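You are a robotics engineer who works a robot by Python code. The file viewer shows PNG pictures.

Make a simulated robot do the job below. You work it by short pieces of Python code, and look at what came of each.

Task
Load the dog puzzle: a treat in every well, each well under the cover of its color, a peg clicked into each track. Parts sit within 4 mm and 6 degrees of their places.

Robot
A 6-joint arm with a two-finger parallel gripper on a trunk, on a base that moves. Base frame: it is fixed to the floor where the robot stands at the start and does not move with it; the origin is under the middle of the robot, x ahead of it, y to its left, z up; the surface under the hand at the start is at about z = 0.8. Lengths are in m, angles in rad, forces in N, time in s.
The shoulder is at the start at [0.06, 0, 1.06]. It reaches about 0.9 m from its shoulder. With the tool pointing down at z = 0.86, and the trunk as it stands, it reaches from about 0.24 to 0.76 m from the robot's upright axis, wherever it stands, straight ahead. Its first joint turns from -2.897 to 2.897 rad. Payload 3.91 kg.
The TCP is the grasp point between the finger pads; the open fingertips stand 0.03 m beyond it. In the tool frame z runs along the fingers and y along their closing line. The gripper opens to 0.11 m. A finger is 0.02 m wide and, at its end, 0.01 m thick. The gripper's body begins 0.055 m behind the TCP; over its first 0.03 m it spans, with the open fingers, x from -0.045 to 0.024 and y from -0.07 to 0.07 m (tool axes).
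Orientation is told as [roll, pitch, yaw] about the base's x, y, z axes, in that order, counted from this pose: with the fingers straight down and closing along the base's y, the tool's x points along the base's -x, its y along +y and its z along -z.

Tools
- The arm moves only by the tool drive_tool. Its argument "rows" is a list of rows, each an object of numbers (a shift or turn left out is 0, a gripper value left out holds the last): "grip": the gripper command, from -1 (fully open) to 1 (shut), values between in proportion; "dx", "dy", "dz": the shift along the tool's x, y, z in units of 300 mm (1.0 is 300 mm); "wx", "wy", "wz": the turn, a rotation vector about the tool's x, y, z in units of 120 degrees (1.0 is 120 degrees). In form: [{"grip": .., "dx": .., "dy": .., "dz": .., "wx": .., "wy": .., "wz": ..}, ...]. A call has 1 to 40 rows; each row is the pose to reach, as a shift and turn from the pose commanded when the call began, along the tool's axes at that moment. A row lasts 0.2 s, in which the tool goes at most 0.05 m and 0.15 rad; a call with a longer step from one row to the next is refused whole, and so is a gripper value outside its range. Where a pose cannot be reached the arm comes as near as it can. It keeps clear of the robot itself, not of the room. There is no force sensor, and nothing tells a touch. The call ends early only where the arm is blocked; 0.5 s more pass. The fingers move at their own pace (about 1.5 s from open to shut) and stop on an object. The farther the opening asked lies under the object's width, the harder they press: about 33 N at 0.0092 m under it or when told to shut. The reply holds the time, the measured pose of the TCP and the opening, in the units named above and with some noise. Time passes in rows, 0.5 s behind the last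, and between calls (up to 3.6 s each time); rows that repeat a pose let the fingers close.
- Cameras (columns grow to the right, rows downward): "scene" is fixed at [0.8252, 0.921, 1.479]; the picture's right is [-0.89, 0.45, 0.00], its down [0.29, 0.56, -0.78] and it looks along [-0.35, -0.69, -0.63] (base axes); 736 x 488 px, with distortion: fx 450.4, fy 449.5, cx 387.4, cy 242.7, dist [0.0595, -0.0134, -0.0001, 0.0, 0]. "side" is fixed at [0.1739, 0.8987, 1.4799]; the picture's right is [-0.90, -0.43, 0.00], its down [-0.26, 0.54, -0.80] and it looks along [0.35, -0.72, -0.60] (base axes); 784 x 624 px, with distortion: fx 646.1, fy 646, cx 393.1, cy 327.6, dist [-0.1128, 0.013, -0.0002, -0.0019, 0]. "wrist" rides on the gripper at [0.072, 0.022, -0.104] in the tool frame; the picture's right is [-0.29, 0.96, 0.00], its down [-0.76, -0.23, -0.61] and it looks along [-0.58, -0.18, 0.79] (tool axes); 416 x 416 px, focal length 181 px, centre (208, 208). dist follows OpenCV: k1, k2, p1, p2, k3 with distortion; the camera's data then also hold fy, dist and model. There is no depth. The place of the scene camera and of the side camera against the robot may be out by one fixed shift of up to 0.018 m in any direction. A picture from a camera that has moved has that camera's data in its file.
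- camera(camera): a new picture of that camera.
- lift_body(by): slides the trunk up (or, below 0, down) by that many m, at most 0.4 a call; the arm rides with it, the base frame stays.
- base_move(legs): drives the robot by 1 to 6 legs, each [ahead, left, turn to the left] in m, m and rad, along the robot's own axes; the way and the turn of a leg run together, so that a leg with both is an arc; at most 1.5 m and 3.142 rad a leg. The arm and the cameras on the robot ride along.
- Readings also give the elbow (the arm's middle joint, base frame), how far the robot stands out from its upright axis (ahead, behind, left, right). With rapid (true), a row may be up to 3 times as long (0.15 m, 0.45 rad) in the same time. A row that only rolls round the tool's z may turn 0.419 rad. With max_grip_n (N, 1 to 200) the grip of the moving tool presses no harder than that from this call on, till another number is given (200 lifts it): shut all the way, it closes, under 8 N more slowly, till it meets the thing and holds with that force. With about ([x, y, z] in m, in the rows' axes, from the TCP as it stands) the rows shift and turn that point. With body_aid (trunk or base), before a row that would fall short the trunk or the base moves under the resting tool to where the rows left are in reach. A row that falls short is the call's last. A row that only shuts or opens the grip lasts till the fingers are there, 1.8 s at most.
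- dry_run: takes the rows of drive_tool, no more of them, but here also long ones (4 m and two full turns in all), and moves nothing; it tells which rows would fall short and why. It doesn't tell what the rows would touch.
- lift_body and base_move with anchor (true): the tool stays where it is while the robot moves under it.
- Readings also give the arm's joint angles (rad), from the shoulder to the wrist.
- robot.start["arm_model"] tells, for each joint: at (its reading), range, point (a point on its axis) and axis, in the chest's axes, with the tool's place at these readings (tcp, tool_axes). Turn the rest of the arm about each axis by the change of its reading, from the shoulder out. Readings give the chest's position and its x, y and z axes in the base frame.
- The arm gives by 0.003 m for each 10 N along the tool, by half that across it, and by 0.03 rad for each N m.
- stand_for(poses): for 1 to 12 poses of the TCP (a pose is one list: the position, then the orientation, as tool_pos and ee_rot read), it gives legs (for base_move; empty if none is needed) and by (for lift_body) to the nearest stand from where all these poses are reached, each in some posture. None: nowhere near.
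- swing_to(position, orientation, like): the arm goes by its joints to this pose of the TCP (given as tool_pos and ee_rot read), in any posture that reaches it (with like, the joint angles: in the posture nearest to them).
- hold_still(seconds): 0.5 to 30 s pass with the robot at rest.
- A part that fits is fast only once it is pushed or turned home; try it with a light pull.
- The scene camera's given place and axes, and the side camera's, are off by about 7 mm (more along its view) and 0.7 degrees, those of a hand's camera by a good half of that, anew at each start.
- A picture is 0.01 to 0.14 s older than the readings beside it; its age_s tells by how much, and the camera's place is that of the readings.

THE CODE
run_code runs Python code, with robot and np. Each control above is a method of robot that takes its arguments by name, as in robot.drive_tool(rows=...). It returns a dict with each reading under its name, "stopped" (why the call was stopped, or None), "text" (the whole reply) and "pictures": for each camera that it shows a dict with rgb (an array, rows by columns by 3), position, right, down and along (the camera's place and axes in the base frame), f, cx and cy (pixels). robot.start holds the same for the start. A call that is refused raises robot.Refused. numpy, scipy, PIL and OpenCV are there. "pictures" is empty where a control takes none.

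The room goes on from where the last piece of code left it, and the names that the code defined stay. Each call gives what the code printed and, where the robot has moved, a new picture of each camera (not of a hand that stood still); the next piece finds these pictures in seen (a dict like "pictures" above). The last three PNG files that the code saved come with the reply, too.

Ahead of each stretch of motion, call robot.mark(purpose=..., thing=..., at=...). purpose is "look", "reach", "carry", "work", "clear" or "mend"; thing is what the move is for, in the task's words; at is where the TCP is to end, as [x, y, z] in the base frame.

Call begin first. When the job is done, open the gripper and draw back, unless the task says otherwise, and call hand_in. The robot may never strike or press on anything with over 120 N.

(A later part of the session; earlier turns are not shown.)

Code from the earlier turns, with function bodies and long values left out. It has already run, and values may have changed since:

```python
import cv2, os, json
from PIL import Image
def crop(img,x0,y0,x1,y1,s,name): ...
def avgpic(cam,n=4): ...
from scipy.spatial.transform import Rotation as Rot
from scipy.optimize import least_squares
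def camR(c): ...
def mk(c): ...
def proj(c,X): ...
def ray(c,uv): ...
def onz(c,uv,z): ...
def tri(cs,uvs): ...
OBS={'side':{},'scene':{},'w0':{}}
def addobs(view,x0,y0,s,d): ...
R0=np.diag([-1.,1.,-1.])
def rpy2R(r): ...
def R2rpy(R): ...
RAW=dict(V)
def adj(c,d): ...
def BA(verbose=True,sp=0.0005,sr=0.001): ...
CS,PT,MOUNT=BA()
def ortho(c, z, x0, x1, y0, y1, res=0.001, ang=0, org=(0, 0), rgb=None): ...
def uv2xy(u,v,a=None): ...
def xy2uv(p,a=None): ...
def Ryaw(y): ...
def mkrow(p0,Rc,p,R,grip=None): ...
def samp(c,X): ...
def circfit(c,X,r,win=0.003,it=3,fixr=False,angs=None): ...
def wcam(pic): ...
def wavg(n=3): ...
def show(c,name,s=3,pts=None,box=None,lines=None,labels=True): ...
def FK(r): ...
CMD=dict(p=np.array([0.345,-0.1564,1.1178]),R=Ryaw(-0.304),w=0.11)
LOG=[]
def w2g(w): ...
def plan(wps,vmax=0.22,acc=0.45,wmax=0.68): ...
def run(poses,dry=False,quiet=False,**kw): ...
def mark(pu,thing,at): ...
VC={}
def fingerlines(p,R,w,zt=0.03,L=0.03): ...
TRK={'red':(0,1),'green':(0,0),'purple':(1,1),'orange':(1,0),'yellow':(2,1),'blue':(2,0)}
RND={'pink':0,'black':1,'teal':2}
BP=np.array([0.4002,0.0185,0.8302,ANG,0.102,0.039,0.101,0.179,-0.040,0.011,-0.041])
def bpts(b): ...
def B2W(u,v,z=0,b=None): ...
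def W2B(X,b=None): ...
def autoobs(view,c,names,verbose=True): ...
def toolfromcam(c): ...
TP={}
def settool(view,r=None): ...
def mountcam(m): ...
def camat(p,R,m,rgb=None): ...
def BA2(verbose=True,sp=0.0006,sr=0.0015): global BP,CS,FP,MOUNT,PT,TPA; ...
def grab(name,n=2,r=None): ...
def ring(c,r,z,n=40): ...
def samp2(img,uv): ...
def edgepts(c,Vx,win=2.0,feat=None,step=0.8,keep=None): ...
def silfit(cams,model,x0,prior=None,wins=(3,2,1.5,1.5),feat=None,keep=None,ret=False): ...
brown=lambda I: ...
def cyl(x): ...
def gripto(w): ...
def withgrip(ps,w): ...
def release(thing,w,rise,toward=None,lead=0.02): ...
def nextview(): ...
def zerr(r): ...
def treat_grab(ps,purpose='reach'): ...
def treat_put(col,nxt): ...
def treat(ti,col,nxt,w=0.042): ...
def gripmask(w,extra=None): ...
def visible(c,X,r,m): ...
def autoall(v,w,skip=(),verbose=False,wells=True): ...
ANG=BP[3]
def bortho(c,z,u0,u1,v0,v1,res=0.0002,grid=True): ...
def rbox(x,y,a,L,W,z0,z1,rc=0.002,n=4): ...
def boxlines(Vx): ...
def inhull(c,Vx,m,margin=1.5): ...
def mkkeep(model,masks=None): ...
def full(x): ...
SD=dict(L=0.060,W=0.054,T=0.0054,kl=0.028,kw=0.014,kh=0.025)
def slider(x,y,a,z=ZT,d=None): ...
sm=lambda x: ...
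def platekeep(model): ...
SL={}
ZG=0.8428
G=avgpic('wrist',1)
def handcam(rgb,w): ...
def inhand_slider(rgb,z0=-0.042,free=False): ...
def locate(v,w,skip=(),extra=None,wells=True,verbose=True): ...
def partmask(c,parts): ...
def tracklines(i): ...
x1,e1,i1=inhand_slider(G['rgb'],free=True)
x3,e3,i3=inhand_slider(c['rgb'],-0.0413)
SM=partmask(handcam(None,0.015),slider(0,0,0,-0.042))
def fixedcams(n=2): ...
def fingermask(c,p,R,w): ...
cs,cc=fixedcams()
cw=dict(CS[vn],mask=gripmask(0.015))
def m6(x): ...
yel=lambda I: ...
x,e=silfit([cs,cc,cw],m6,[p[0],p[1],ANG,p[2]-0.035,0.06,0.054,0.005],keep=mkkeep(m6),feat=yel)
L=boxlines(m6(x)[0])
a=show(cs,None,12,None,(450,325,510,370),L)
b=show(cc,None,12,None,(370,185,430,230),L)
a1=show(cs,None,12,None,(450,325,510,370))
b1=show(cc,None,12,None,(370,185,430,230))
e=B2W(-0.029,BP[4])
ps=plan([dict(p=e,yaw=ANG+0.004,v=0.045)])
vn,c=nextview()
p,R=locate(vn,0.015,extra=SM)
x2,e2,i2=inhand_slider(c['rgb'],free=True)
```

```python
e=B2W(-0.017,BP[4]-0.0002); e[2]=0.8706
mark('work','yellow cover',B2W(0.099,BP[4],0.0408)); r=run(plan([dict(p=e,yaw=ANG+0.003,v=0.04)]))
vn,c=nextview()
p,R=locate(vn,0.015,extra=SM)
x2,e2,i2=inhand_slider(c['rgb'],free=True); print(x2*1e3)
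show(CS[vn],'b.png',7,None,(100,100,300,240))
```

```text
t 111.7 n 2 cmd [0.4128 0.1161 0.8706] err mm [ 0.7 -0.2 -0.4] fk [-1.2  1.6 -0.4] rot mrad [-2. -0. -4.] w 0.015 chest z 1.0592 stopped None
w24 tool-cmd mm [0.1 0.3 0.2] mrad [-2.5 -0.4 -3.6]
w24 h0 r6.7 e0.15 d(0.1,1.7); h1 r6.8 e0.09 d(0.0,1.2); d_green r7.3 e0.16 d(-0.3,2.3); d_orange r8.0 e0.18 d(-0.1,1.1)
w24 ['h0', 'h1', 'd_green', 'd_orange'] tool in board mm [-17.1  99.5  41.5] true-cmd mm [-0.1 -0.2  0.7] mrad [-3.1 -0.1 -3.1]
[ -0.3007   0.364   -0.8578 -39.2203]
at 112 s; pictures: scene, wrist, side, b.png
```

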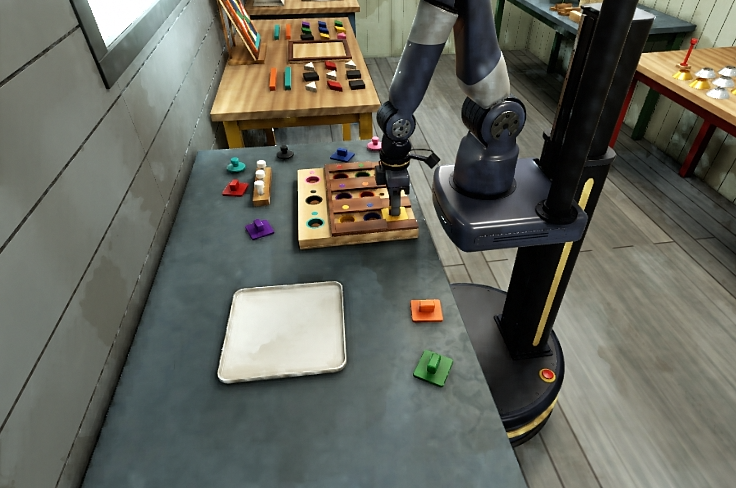

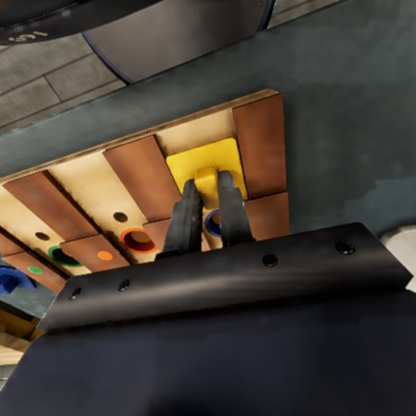

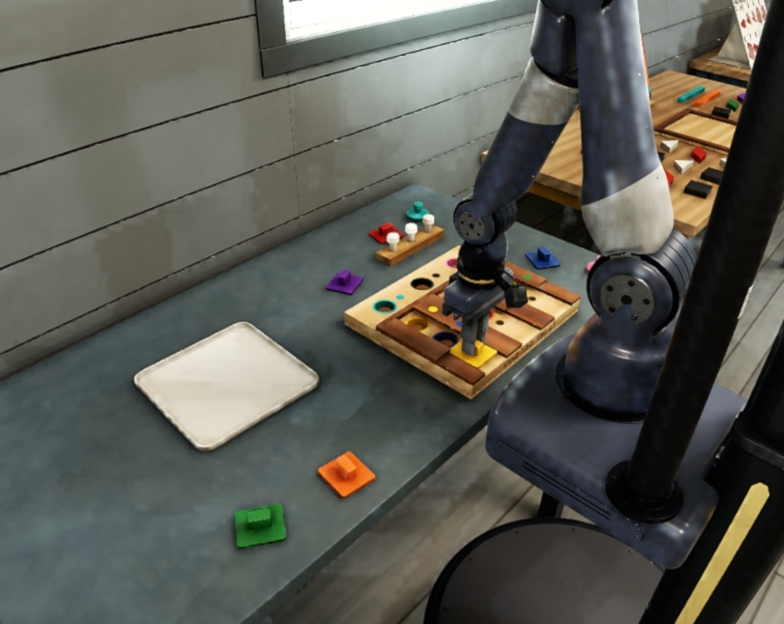

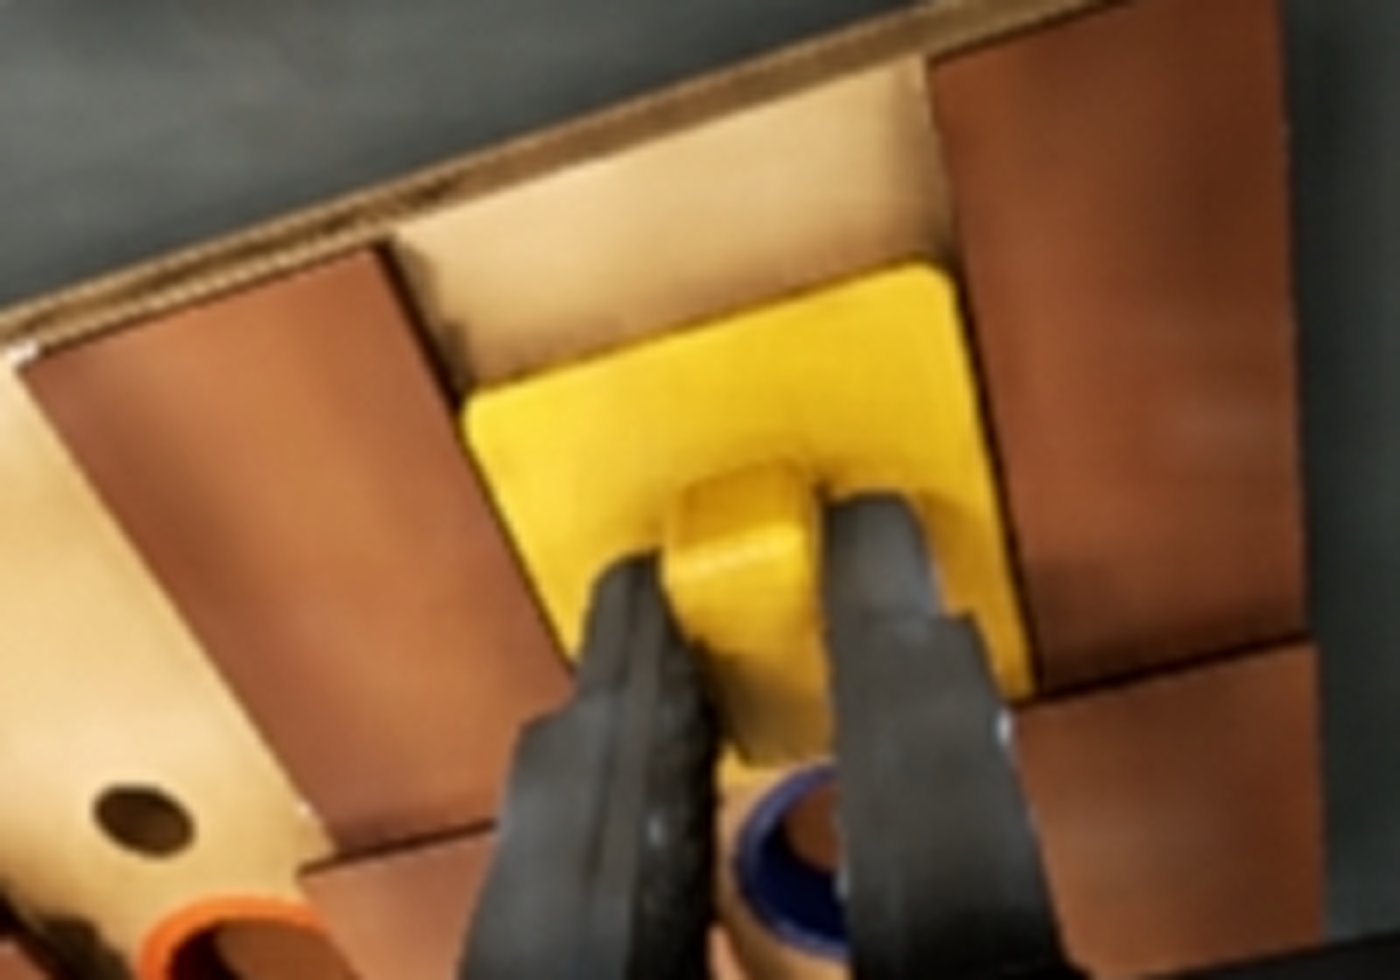

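```python
e=B2W(0.0990,BP[4]); e[2]=0.8706
mark('work','yellow cover',e); r=run(plan([dict(p=e,v=0.08)],acc=0.25))
vn,c=nextview()
p,R=locate(vn,0.015,extra=SM)
x2,e2,i2=inhand_slider(c['rgb'],free=True); print(x2*1e3)
def platelines(i,u,z=0.005): 
    P_=B2W(u,(i-1)*BP[4]); return boxlines(rbox(P_[0],P_[1],BP[3],0.06,0.055,BP[2],BP[2]+z,0.003))
show(CS[vn],'b.png',6,None,(80,60,320,240),platelines(2,BP[6]))
```

```text
t 113.8 n 9 cmd [0.5235 0.0814 0.8706] err mm [1.3 0.2 0.9] fk [-0.2  2.4 -0.3] rot mrad [-4.  2. -2.] w 0.015 chest z 1.0592 stopped None
w25 tool-cmd mm [1.2 0.7 1.1] mrad [-2.2  2.4 -2.5]
w25 d_purple r8.1 e0.11 d(0.7,-0.2); d_blue r7.9 e0.03 d(0.6,0.2); d_pink r7.7 e0.14 d(0.6,-1.0)
w25 ['d_purple', 'd_blue', 'd_pink'] tool in board mm [ 99.5 100.5  41.6] true-cmd mm [0.6 0.4 0.8] mrad [-1.4  2.5 -2. ]
[  1.8389   0.5521  -4.1966 -45.8921]
at 114 s; pictures: scene, wrist, side, b.png
```

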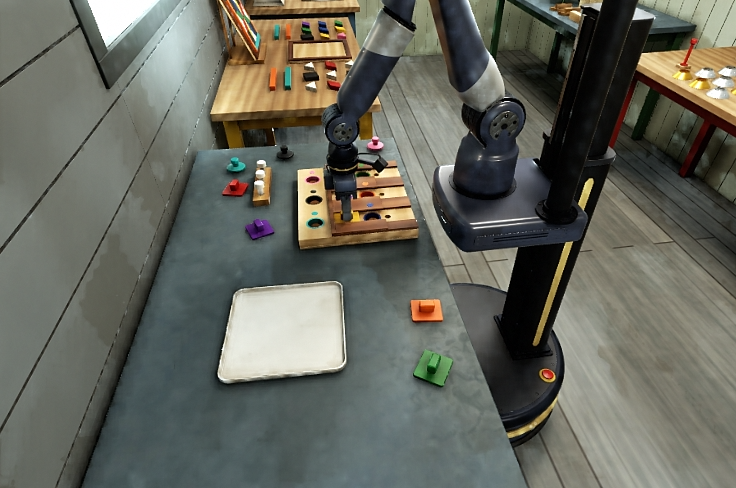

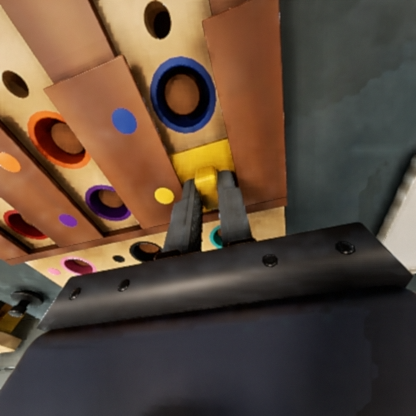

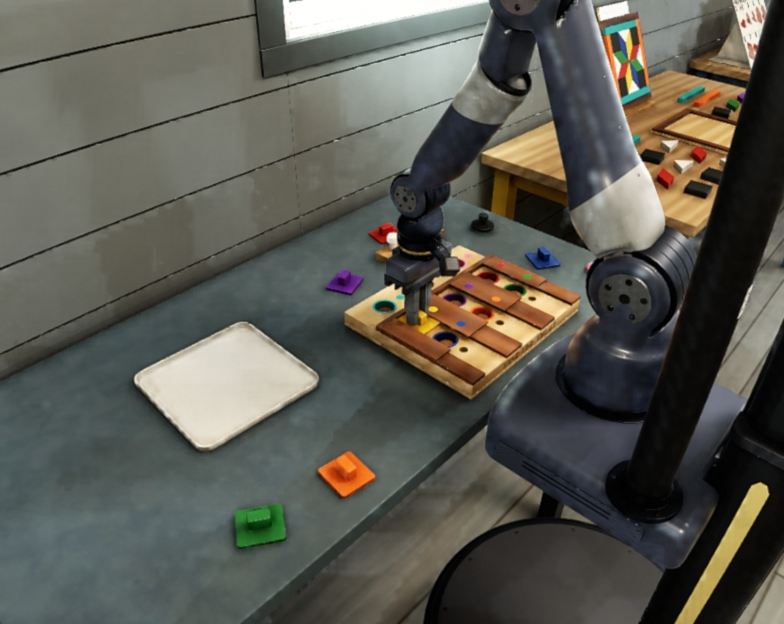

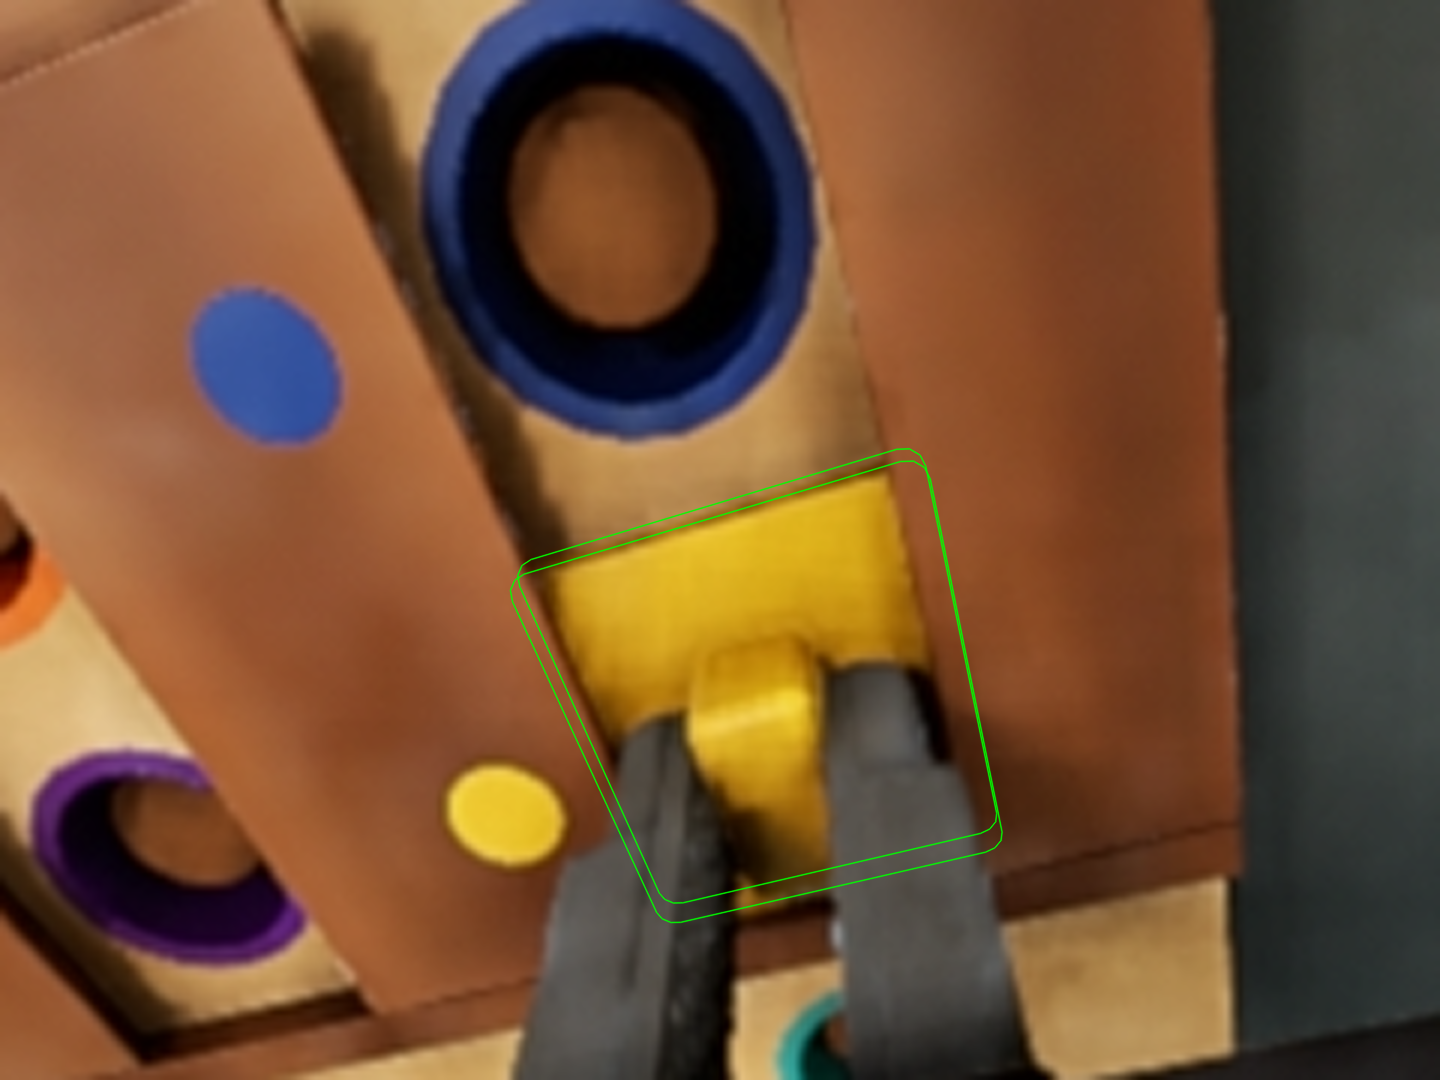

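```python
def pick_slider(n,yaw,h=0.905,pre=None):
    x=SL[n]; g=np.array([x[0],x[1],ZG])
    ps=plan((pre or [])+[dict(p=(g[0],g[1],h),yaw=yaw,w=0.036,b=(0.05,0.03)),dict(p=g,v=0.08)])
    assert 'every' in run(ps,dry=True), run(ps,dry=True)
    mark('reach',n+' cover',g); r=run(ps)
    assert zerr(r)<0.003
    c=grab('s_'+n); c['mask']=gripmask(0.036)
    y,e=silfit([c],sm,x,keep=platekeep(sm)); d=TP['s_'+n][1].T@(np.r_[y[:2],0]-np.r_[TP['s_'+n][0][:2],0])
    print('cover off tool (x,y) mm',(d[:2]*1e3).round(1),'deg',np.degrees((y[2]-yaw+np.pi/2)%np.pi-np.pi/2).round(1),e)
    return show(c,None,5,None,(130,110,300,250),sum([boxlines(b) for b in sm(y)],[]))
def hover_slider(n,h=0.915,mid=None):
    global ZGRIP
    r0=LOG[-1]['r']; r=run([gripto(0.009)])
    assert 0.013<r['width']<0.017
    ZGRIP=np.mean([r['tool_pos'][2],r0['tool_pos'][2],FK(r)[0][2],TP['s_'+n][0][2]])
    i=TRK[n][0]; g=CMD['p'].copy(); e=B2W(-0.029,(i-1)*BP[4]); e[2]=0.89
    ps=plan([dict(p=(g[0],g[1],h),b=(0.05,0.06))]+(mid or [])+[dict(p=(e[0],e[1],h),yaw=ANG+0.002,b=(0.05,0.018),v=0.2),dict(p=e,v=0.08)])
    assert 'every' in run(ps,dry=True), run(ps,dry=True)
    mark('carry',n+' cover',e); r=run(ps)
    vn,c=nextview(); p,R=locate(vn,0.015,extra=SM,skip=SKIP)
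    x,e2,im=inhand_slider(c['rgb'],free=True); print('in hand',x*1e3,e2,'zgrip',ZGRIP)
    pc=W2B(p+R@R0@np.array([x[0],x[1],-0.04])); print('plate in board mm',pc*1e3,'yaw mrad',(R2rpy(R)[2]+x[2]-ANG)*1e3)
    return np.hstack([im,show(CS[vn],None,4,None,(90,90,340,240),tracklines(i))])
SD.update(W=0.055)
SKIP=set()
release('yellow cover',0.022,0.04,SL['purple'])
vn,c=nextview(); locate(vn,0.022)
a=show(CS[vn],None,5,None,(110,70,310,210),platelines(2,BP[6]))
b=pick_slider('purple',SL['purple'][2]-np.pi)
Image.fromarray(np.hstack([a,b])).save('a.png')
```

```text
t 115.6 n 5 cmd [0.5415 0.0727 0.9106] err mm [-0.3  0.2 -0.1] fk [-0.6  1.8 -0.6] rot mrad [-4.  2. -2.] w 0.0221 chest z 1.0592 stopped None
w26 tool-cmd mm [-0.1  0.1  0.5] mrad [-3.5  2.4 -3.4]
w26 h1 r7.2 e0.07 d(-0.2,0.4); d_purple r8.1 e0.08 d(-0.1,-0.0); d_orange r8.0 e0.11 d(-0.3,-0.1); d_yellow r8.2 e0.06 d(0.1,0.1); d_blue r7.9 e0.03 d(-0.0,0.2); w_pink r20.9 e0.23 d(-0.6,1.3); d_pink r7.7 e0.16 d(-0.5,-0.8); d_black r7.1 e0.09 d(0.1,-0.1)
w26 ['h1', 'd_purple', 'd_orange', 'd_yellow', 'd_blue', 'w_pink', 'd_pink', 'd_black'] tool in board mm [118.7  96.8  81.1] true-cmd mm [-0.1 -0.2  0.3] mrad [-3.5  2.1 -2.1]
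t 119.7 n 15 cmd [ 0.7167 -0.0118  0.8428] err mm [0.9 0.4 0.2] fk [ 1.6 -0.3  0.6] rot mrad [-5. -1. -1.] w 0.0361 chest z 1.0601 stopped None
s_purple tool-cmd mm [0.6 0.6 0.8] mrad [-4.8 -1.7 -1.9]
cover off tool (x,y) mm [-0.1 -0.5] deg 0.1 [0.11]
at 120 s; pictures: scene, wrist, side, a.png
```

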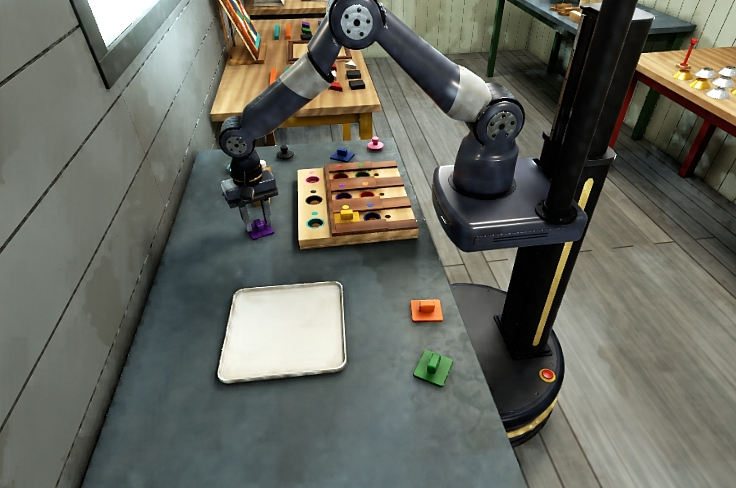

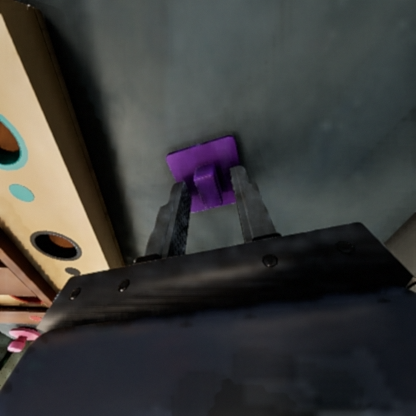

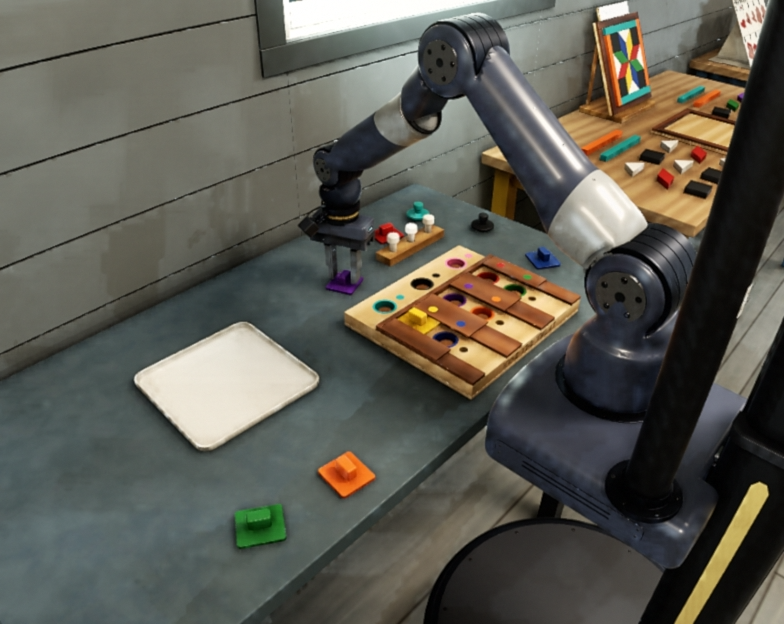

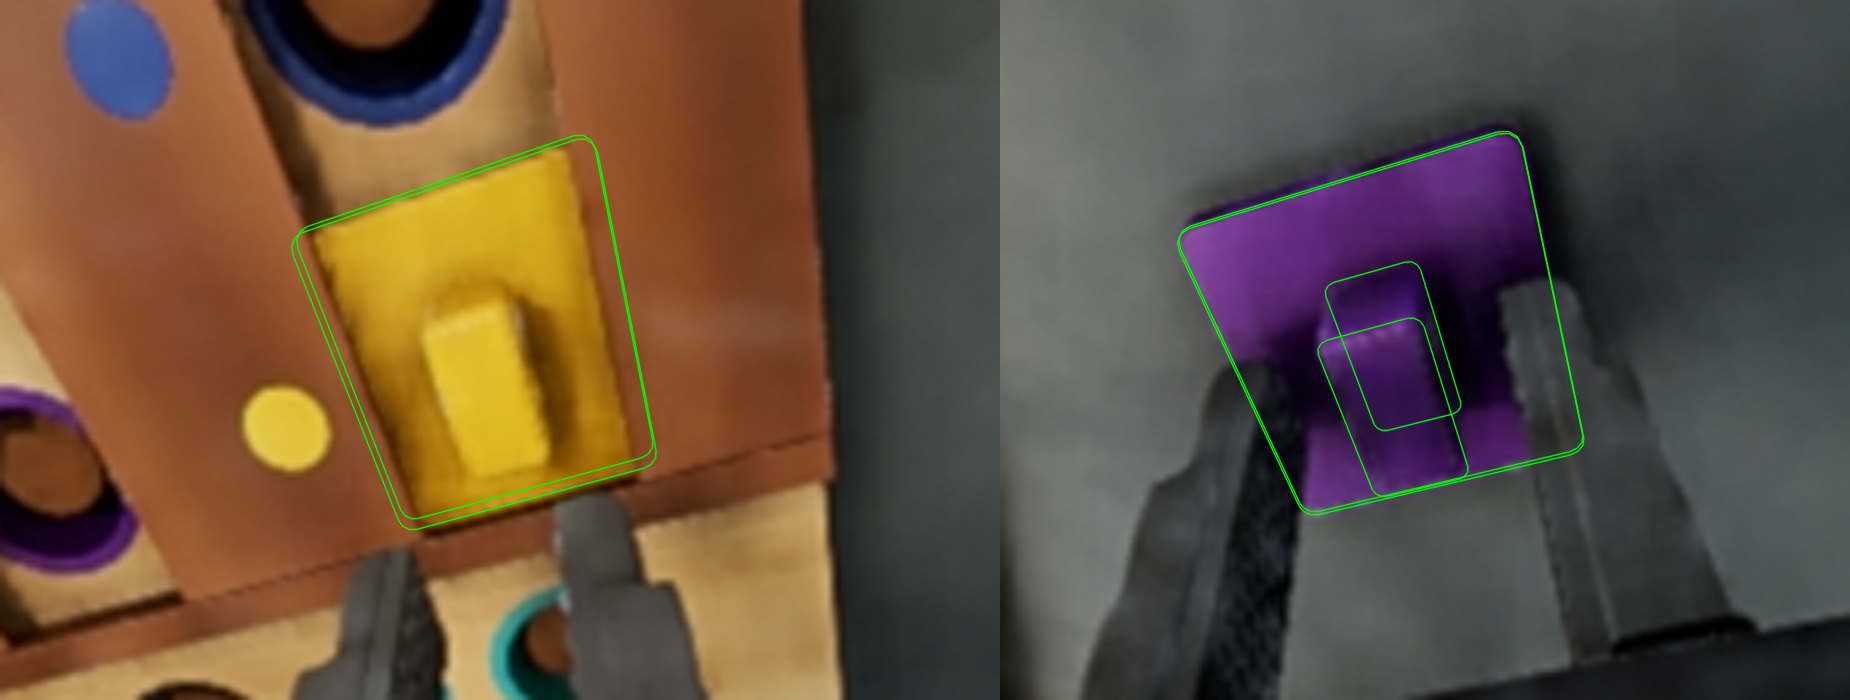

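```python
Image.fromarray(hover_slider('purple')).save('a.png')
```

```text
t 120.9 n 1 cmd [ 0.7167 -0.0118  0.8428] err mm [1.  0.7 0.3] fk [1.9 0.5 0.7] rot mrad [-3.  1. -1.] w 0.0152 chest z 1.0602 stopped None
t 124.9 n 14 cmd [0.3714 0.0246 0.89  ] err mm [-0.2 -0.8 -1.6] fk [-0.5 -0.   0.8] rot mrad [ 2. -2.  1.] w 0.0152 chest z 1.0611 stopped None
w27 tool-cmd mm [ 0.7  0.2 -0.4] mrad [ 2.7 -1.  -0.5]
w27 h0 r6.8 e0.06 d(-0.2,0.6); h2 r7.0 e0.09 d(-0.1,0.2); d_green r7.4 e0.07 d(-0.2,0.8); d_blue r7.8 e0.10 d(0.0,0.1)
w27 ['h0', 'h2', 'd_green', 'd_blue'] tool in board mm [-28.4   0.2  60.1] true-cmd mm [ 0.7 -0.  -0.2] mrad [ 2.2 -0.9 -0.3]
in hand [ -1.0647   0.0241   2.9736 -43.1857] [0.08] zgrip 0.843286998246465
plate in board mm [-29.4119   0.2884  20.0555] yaw mrad 4.624978967493531
at 125 s; pictures: scene, wrist, side, a.png
```

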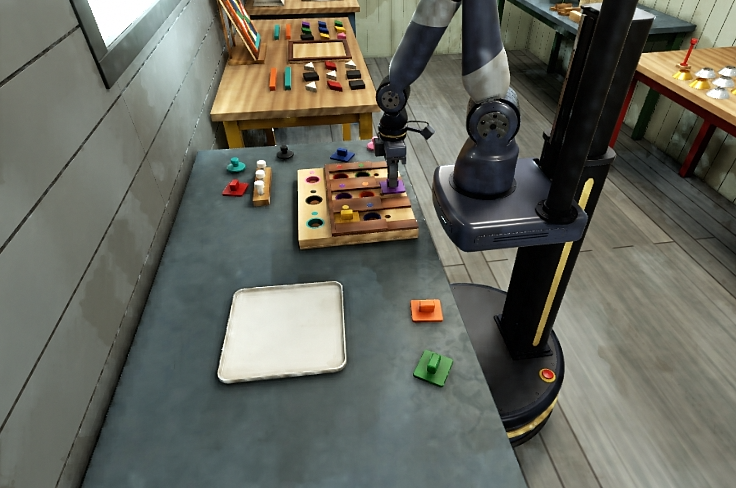

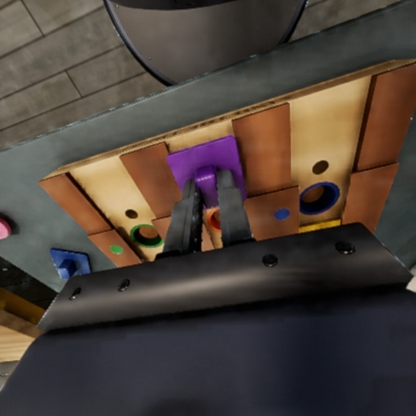

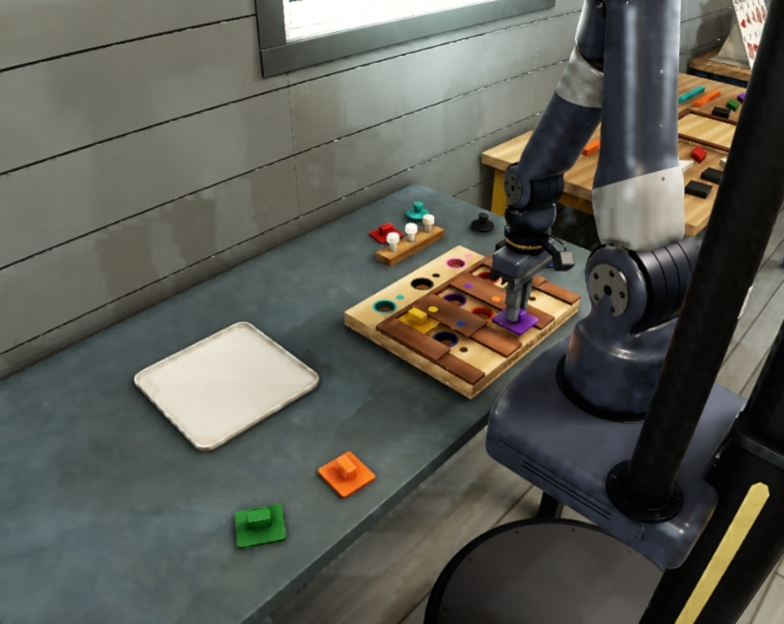

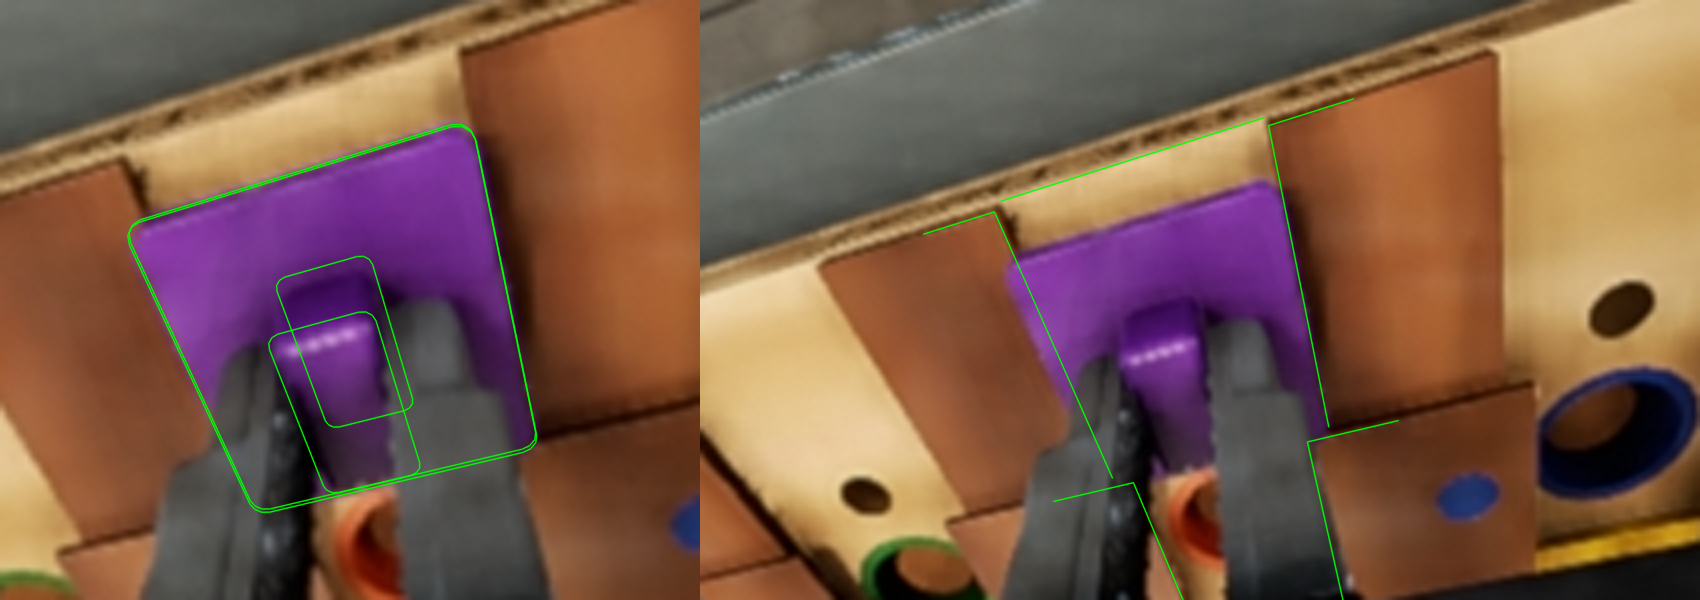

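```python
def put_slider(n,dv=0,du=0,dyaw=0.001):
    i,j=TRK[n]; v=(i-1)*BP[4]; z=ZGRIP+0.030-0.0008
    e=B2W(-0.029,v+dv); e[2]=z
    mark('carry',n+' cover',e); r=run(plan([dict(p=e,yaw=ANG+dyaw,v=0.045)]))
    vn,c=nextview(); p,R=locate(vn,0.015,extra=SM,skip=SKIP,verbose=False)
    print('plate bottom over floor mm',((p[2]-ZGRIP-0.030)*1e3).round(1))
    a=show(CS[vn],None,5,None,(120,100,290,240))
    Image.fromarray(a).save('a.png')
    assert p[2]-ZGRIP-0.030<0.001 and np.abs(Rot.from_matrix(R@CMD['R'].T).as_rotvec()).max()<0.012
    e=B2W(BP[5+j]+du,v-0.0002); e[2]=z
    mark('work',n+' cover',e); r=run(plan([dict(p=e,v=0.075)],acc=0.25))
    vn,c=nextview(); p,R=locate(vn,0.015,extra=SM,skip=SKIP,verbose=False)
    return np.hstack([a,show(CS[vn],None,5,None,(120,100,290,240),platelines(i,BP[5+j]))])
Image.fromarray(put_slider('purple',-0.0002,-0.0003)).save('a.png')
```

```text
t 125.8 n 3 cmd [0.3714 0.0244 0.8725] err mm [ 1.2 -0.3 -0.6] fk [ 0.4 -0.5  2. ] rot mrad [ 2. -2.  1.] w 0.0153 chest z 1.0612 stopped None
w28 tool-cmd mm [0.4 1.  0.3] mrad [ 1.3 -1.4  0.4]
w28 ['h0', 'h2'] tool in board mm [-28.6   0.4  43.5] true-cmd mm [0.6 0.4 0.8] mrad [ 0.9 -1.4  0.6]
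plate bottom over floor mm 0.0
t 128.3 n 11 cmd [ 0.493  -0.014   0.8725] err mm [0.8 1.3 0.6] fk [ 0.2 -0.1  2.1] rot mrad [ 2. -2.  2.] w 0.0152 chest z 1.0612 stopped None
w29 tool-cmd mm [1.2 1.  1.4] mrad [ 1.4 -1.   1.2]
w29 ['d_red', 'd_orange', 'd_yellow', 'd_blue', 'd_teal'] tool in board mm [99.2  0.7 43.5] true-cmd mm [0.8 0.7 0.7] mrad [ 1.1 -0.8  0.8]
at 128 s; pictures: scene, wrist, side, a.png
```

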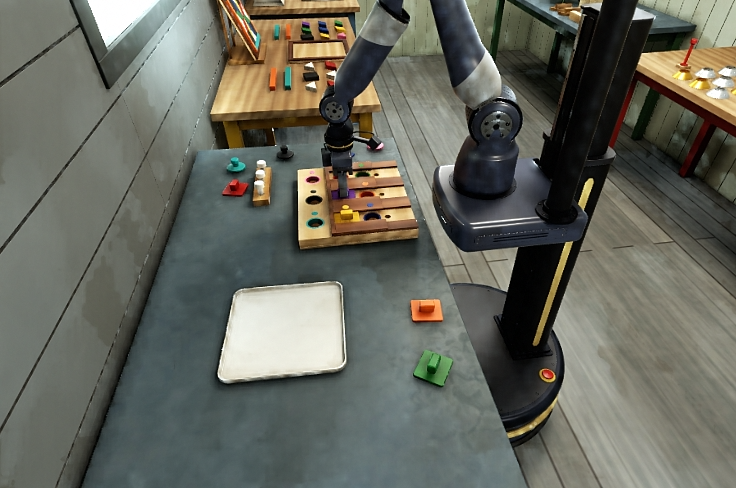

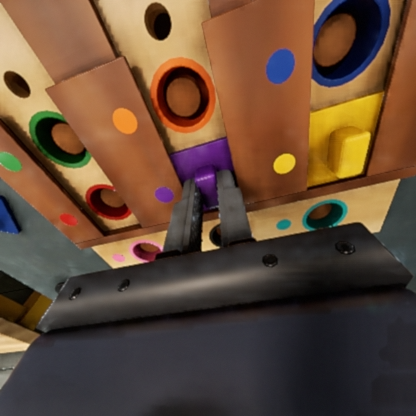

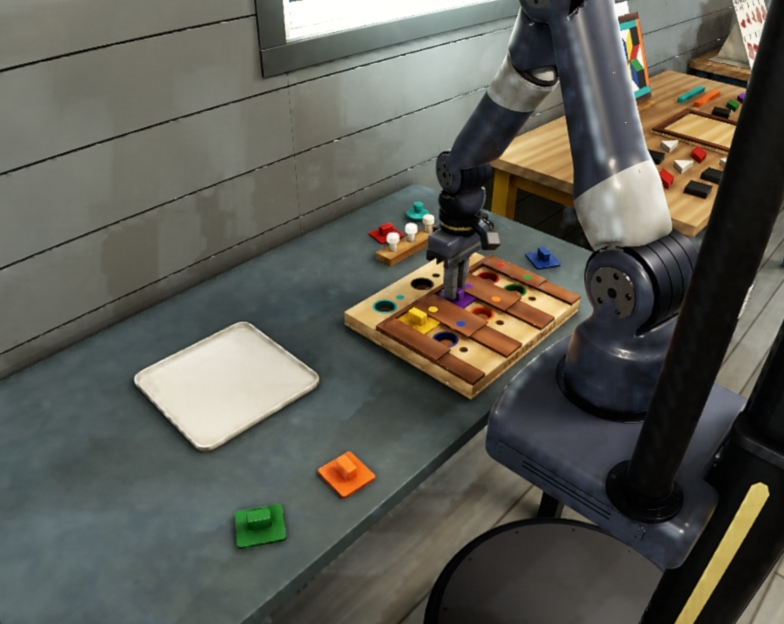

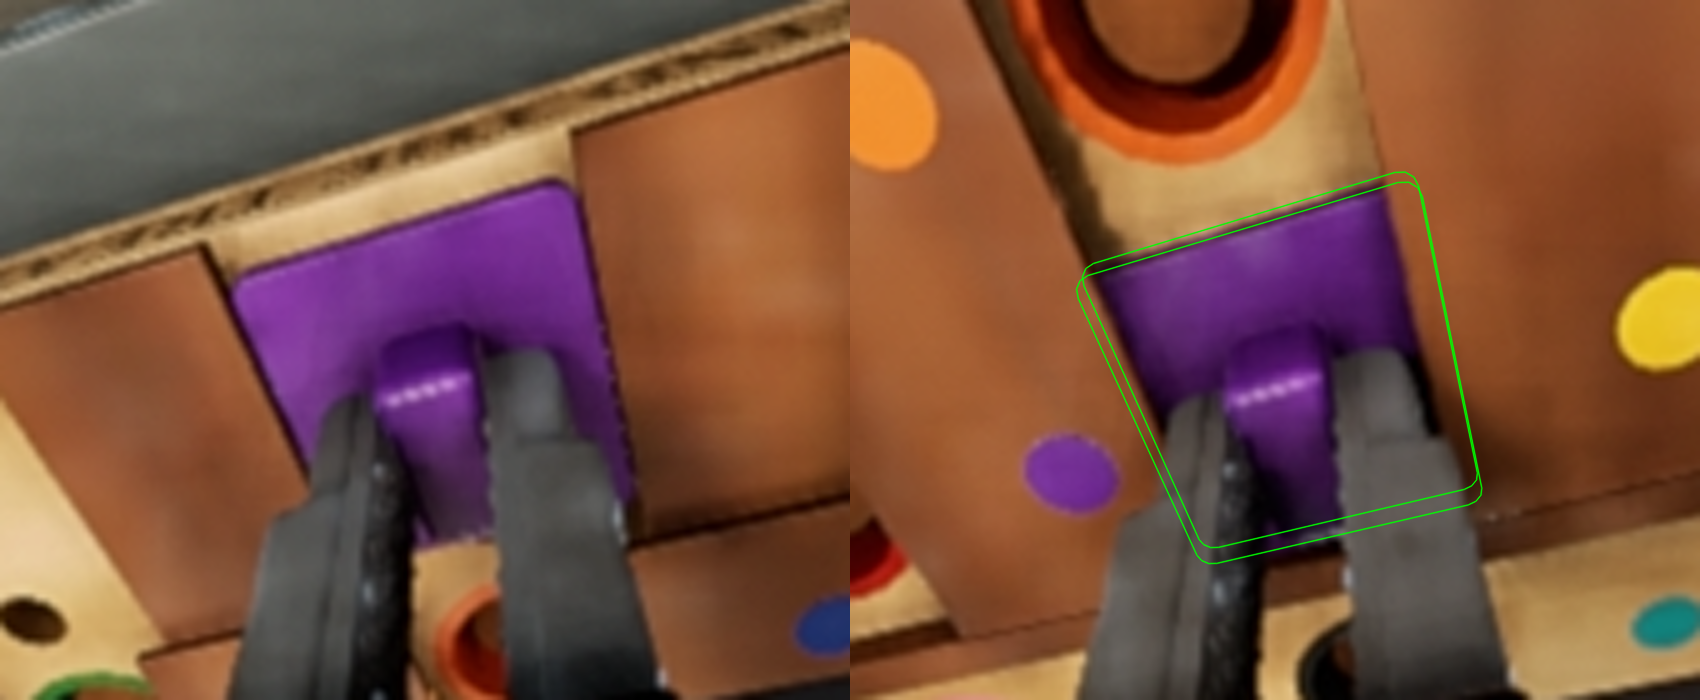

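```python
pg0=[(0.666,-0.158),(0.651,-0.207),(0.636,-0.256)]
def peg(x,y,zt,rh,hh,rs,zb): return [np.vstack([ring((x,y),rh,zt-0.001),ring((x,y),rh-0.001,zt),ring((x,y),rh,zt-hh)]),np.vstack([ring((x,y),rs,zt-hh),ring((x,y),rs,zb)])]
OBS['side'].update(p0=np.array([320+292/4,180+220/4]),p1=np.array([320+365/4,180+182/4]),p2=np.array([320+434/4,180+149/4]))
OBS['scene'].update(p0=np.array([200+295/5,125+287/5]),p1=np.array([200+301/5,125+236/5]),p2=np.array([200+306/5,125+186/5]))
PG=[tri([CS['side'],CS['scene']],[OBS['side'].pop('p%d'%i),OBS['scene'].pop('p%d'%i)]) for i in range(3)]
print(PG)
def tile(c,X,h,size,lines=None):
    q=proj(c,X).astype(int); H,Wd=c['rgb'].shape[:2]
    x0=int(np.clip(q[0]-h,0,Wd-2*h)); y0=int(np.clip(q[1]-h,0,H-2*h))
    return cv2.resize(show(c,None,max(1,size//(2*h)),None,(x0,y0,x0+2*h,y0+2*h),lines),(size,size))
mid=PG[1]-[0,0,0.02]
Image.fromarray(np.vstack([np.hstack([tile(CS['side'],mid,40,560),tile(CS['scene'],mid,28,560),tile(CS['w2'],mid,40,560)]),np.hstack([tile(CS['w8'],mid,70,560),tile(CS['w9'],mid,70,560),tile(CS['w15'],PG[0],35,560)])])).save('a.png')
T=[]
for n in ['k_pink','k_black','k_teal']:
    X=PT[n]-[0,0,0.015]; print(n,PT[n])
    T.append(np.hstack([tile(CS['side'],X,20,400),tile(CS['scene'],X,14,400),tile(CS['w1'],X,20,400),tile(CS['w2' if n!='k_pink' else 'w0'],X,25,400)]))
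Image.fromarray(np.vstack(T)).save('b.png')
```

```text
[array([ 0.676 , -0.1416,  0.8533]), array([ 0.6597, -0.1942,  0.8524]), array([ 0.6433, -0.2469,  0.8514])]
k_pink [ 0.2802 -0.2738  0.8338]
k_black [ 0.5522 -0.3433  0.8336]
k_teal [ 0.7016 -0.3285  0.8337]
at 128 s; pictures: a.png, b.png
```

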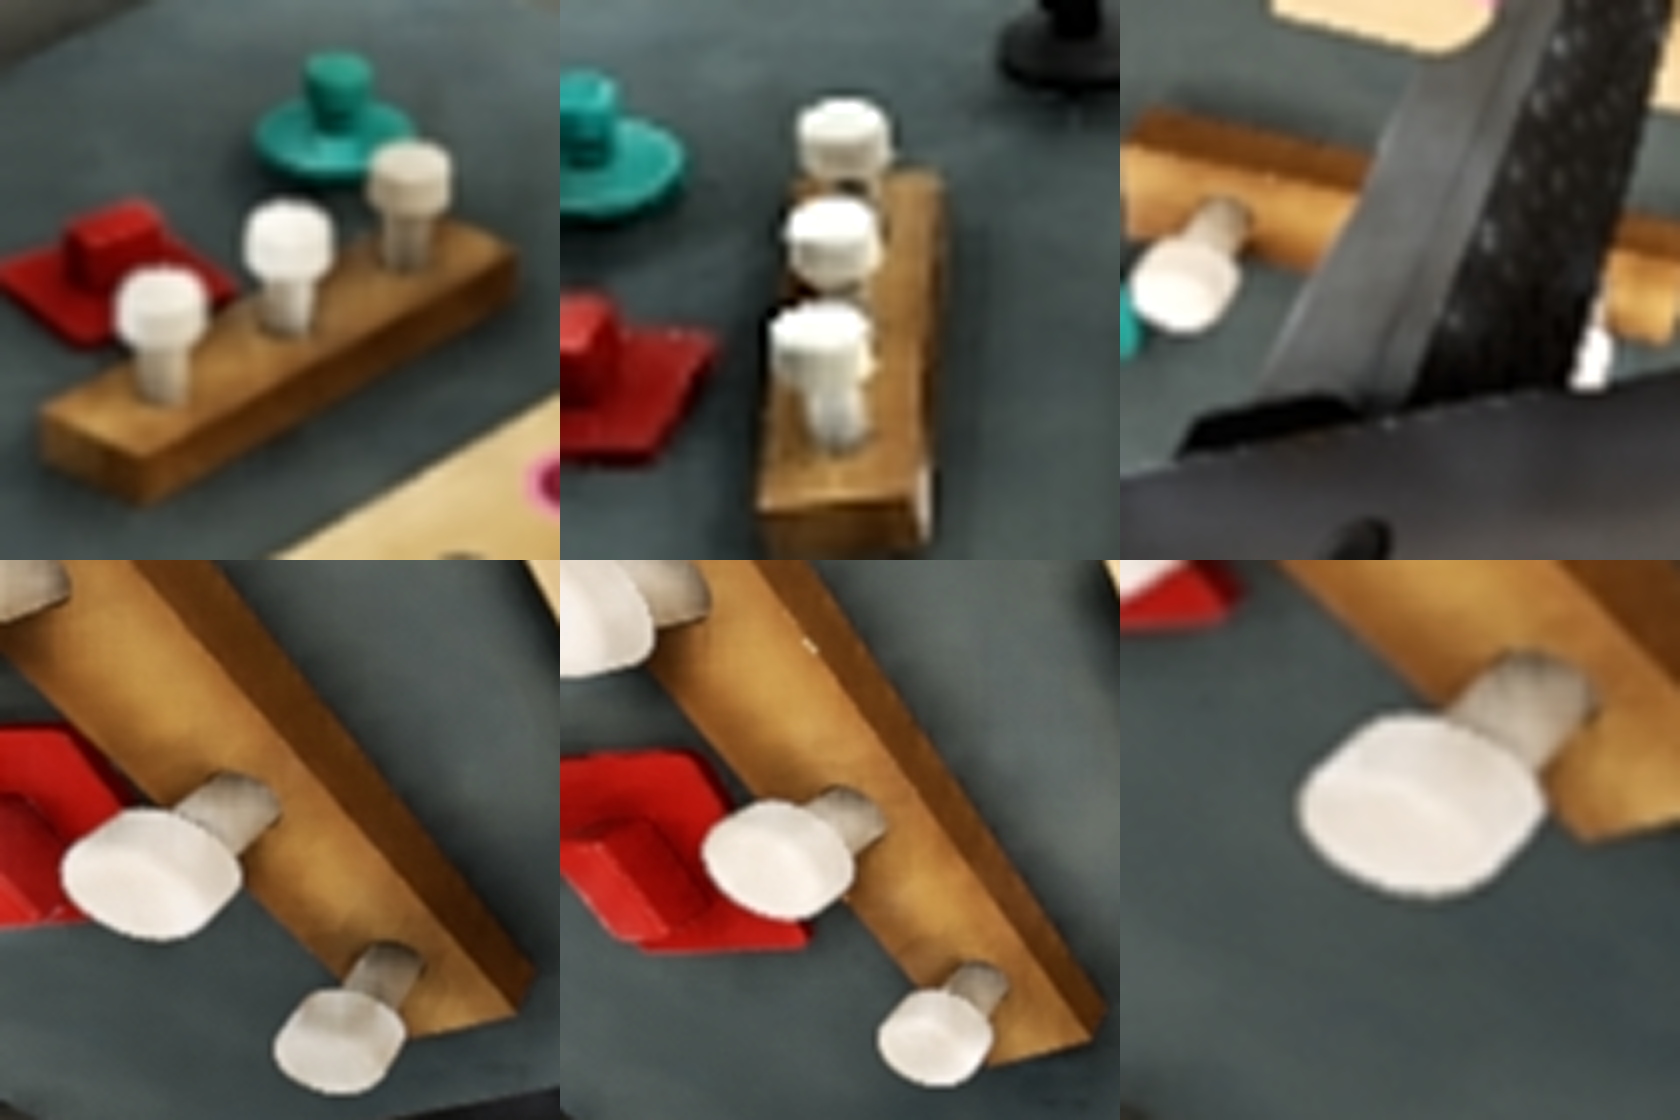

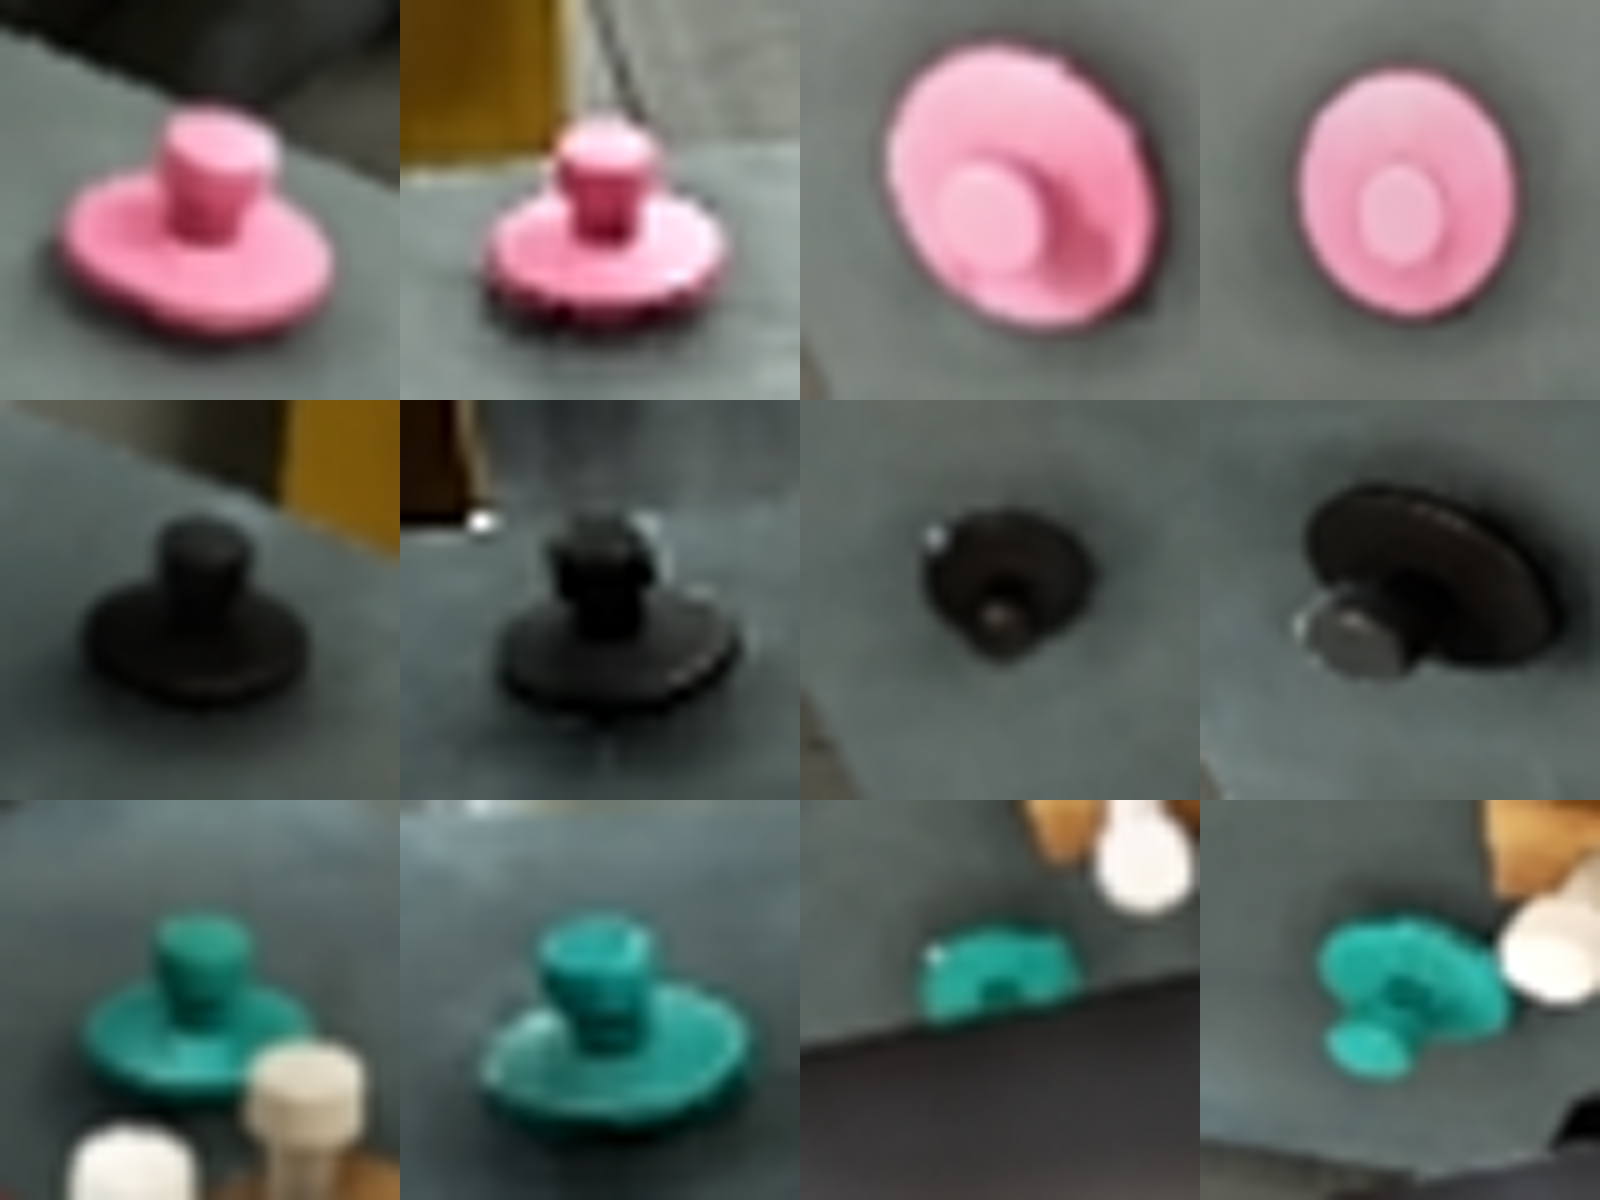

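```python
release('purple cover',0.022,0.045,SL['red'])
vn,c=nextview(); locate(vn,0.022,verbose=False)
a=show(CS[vn],None,5,None,(110,70,310,210),platelines(1,BP[6]))
b=pick_slider('red',SL['red'][2],h=0.918)
Image.fromarray(np.hstack([a,b])).save('a.png')
```

```text
t 130.2 n 5 cmd [ 0.5081 -0.0271  0.9175] err mm [ 0.9  1.3 -1.2] fk [-0.3 -0.4  1.7] rot mrad [ 2. -2.  1.] w 0.022 chest z 1.0611 stopped None
w30 tool-cmd mm [ 0.2  1.5 -0.7] mrad [ 2.8 -0.7  0.3]
w30 ['h0', 'd_red', 'd_green', 'd_purple', 'd_orange', 'd_yellow', 'd_blue', 'd_pink', 'w_teal', 'd_teal'] tool in board mm [116.9  -7.8  88. ] true-cmd mm [0.1 0.4 0.2] mrad [2.  0.1 1. ]
t 134.6 n 17 cmd [ 0.73   -0.22    0.8428] err mm [ 0.6  0.5 -0.3] fk [-1.4  1.2 -1.9] rot mrad [ 1.  4. -1.] w 0.0348 chest z 1.0588 stopped None
s_red tool-cmd mm [ 0.4 -0.4 -0. ] mrad [ 0.7  4.2 -2.1]
cover off tool (x,y) mm [-0.4  0.2] deg -0.7 [0.12]
at 135 s; pictures: scene, wrist, side, a.png
```

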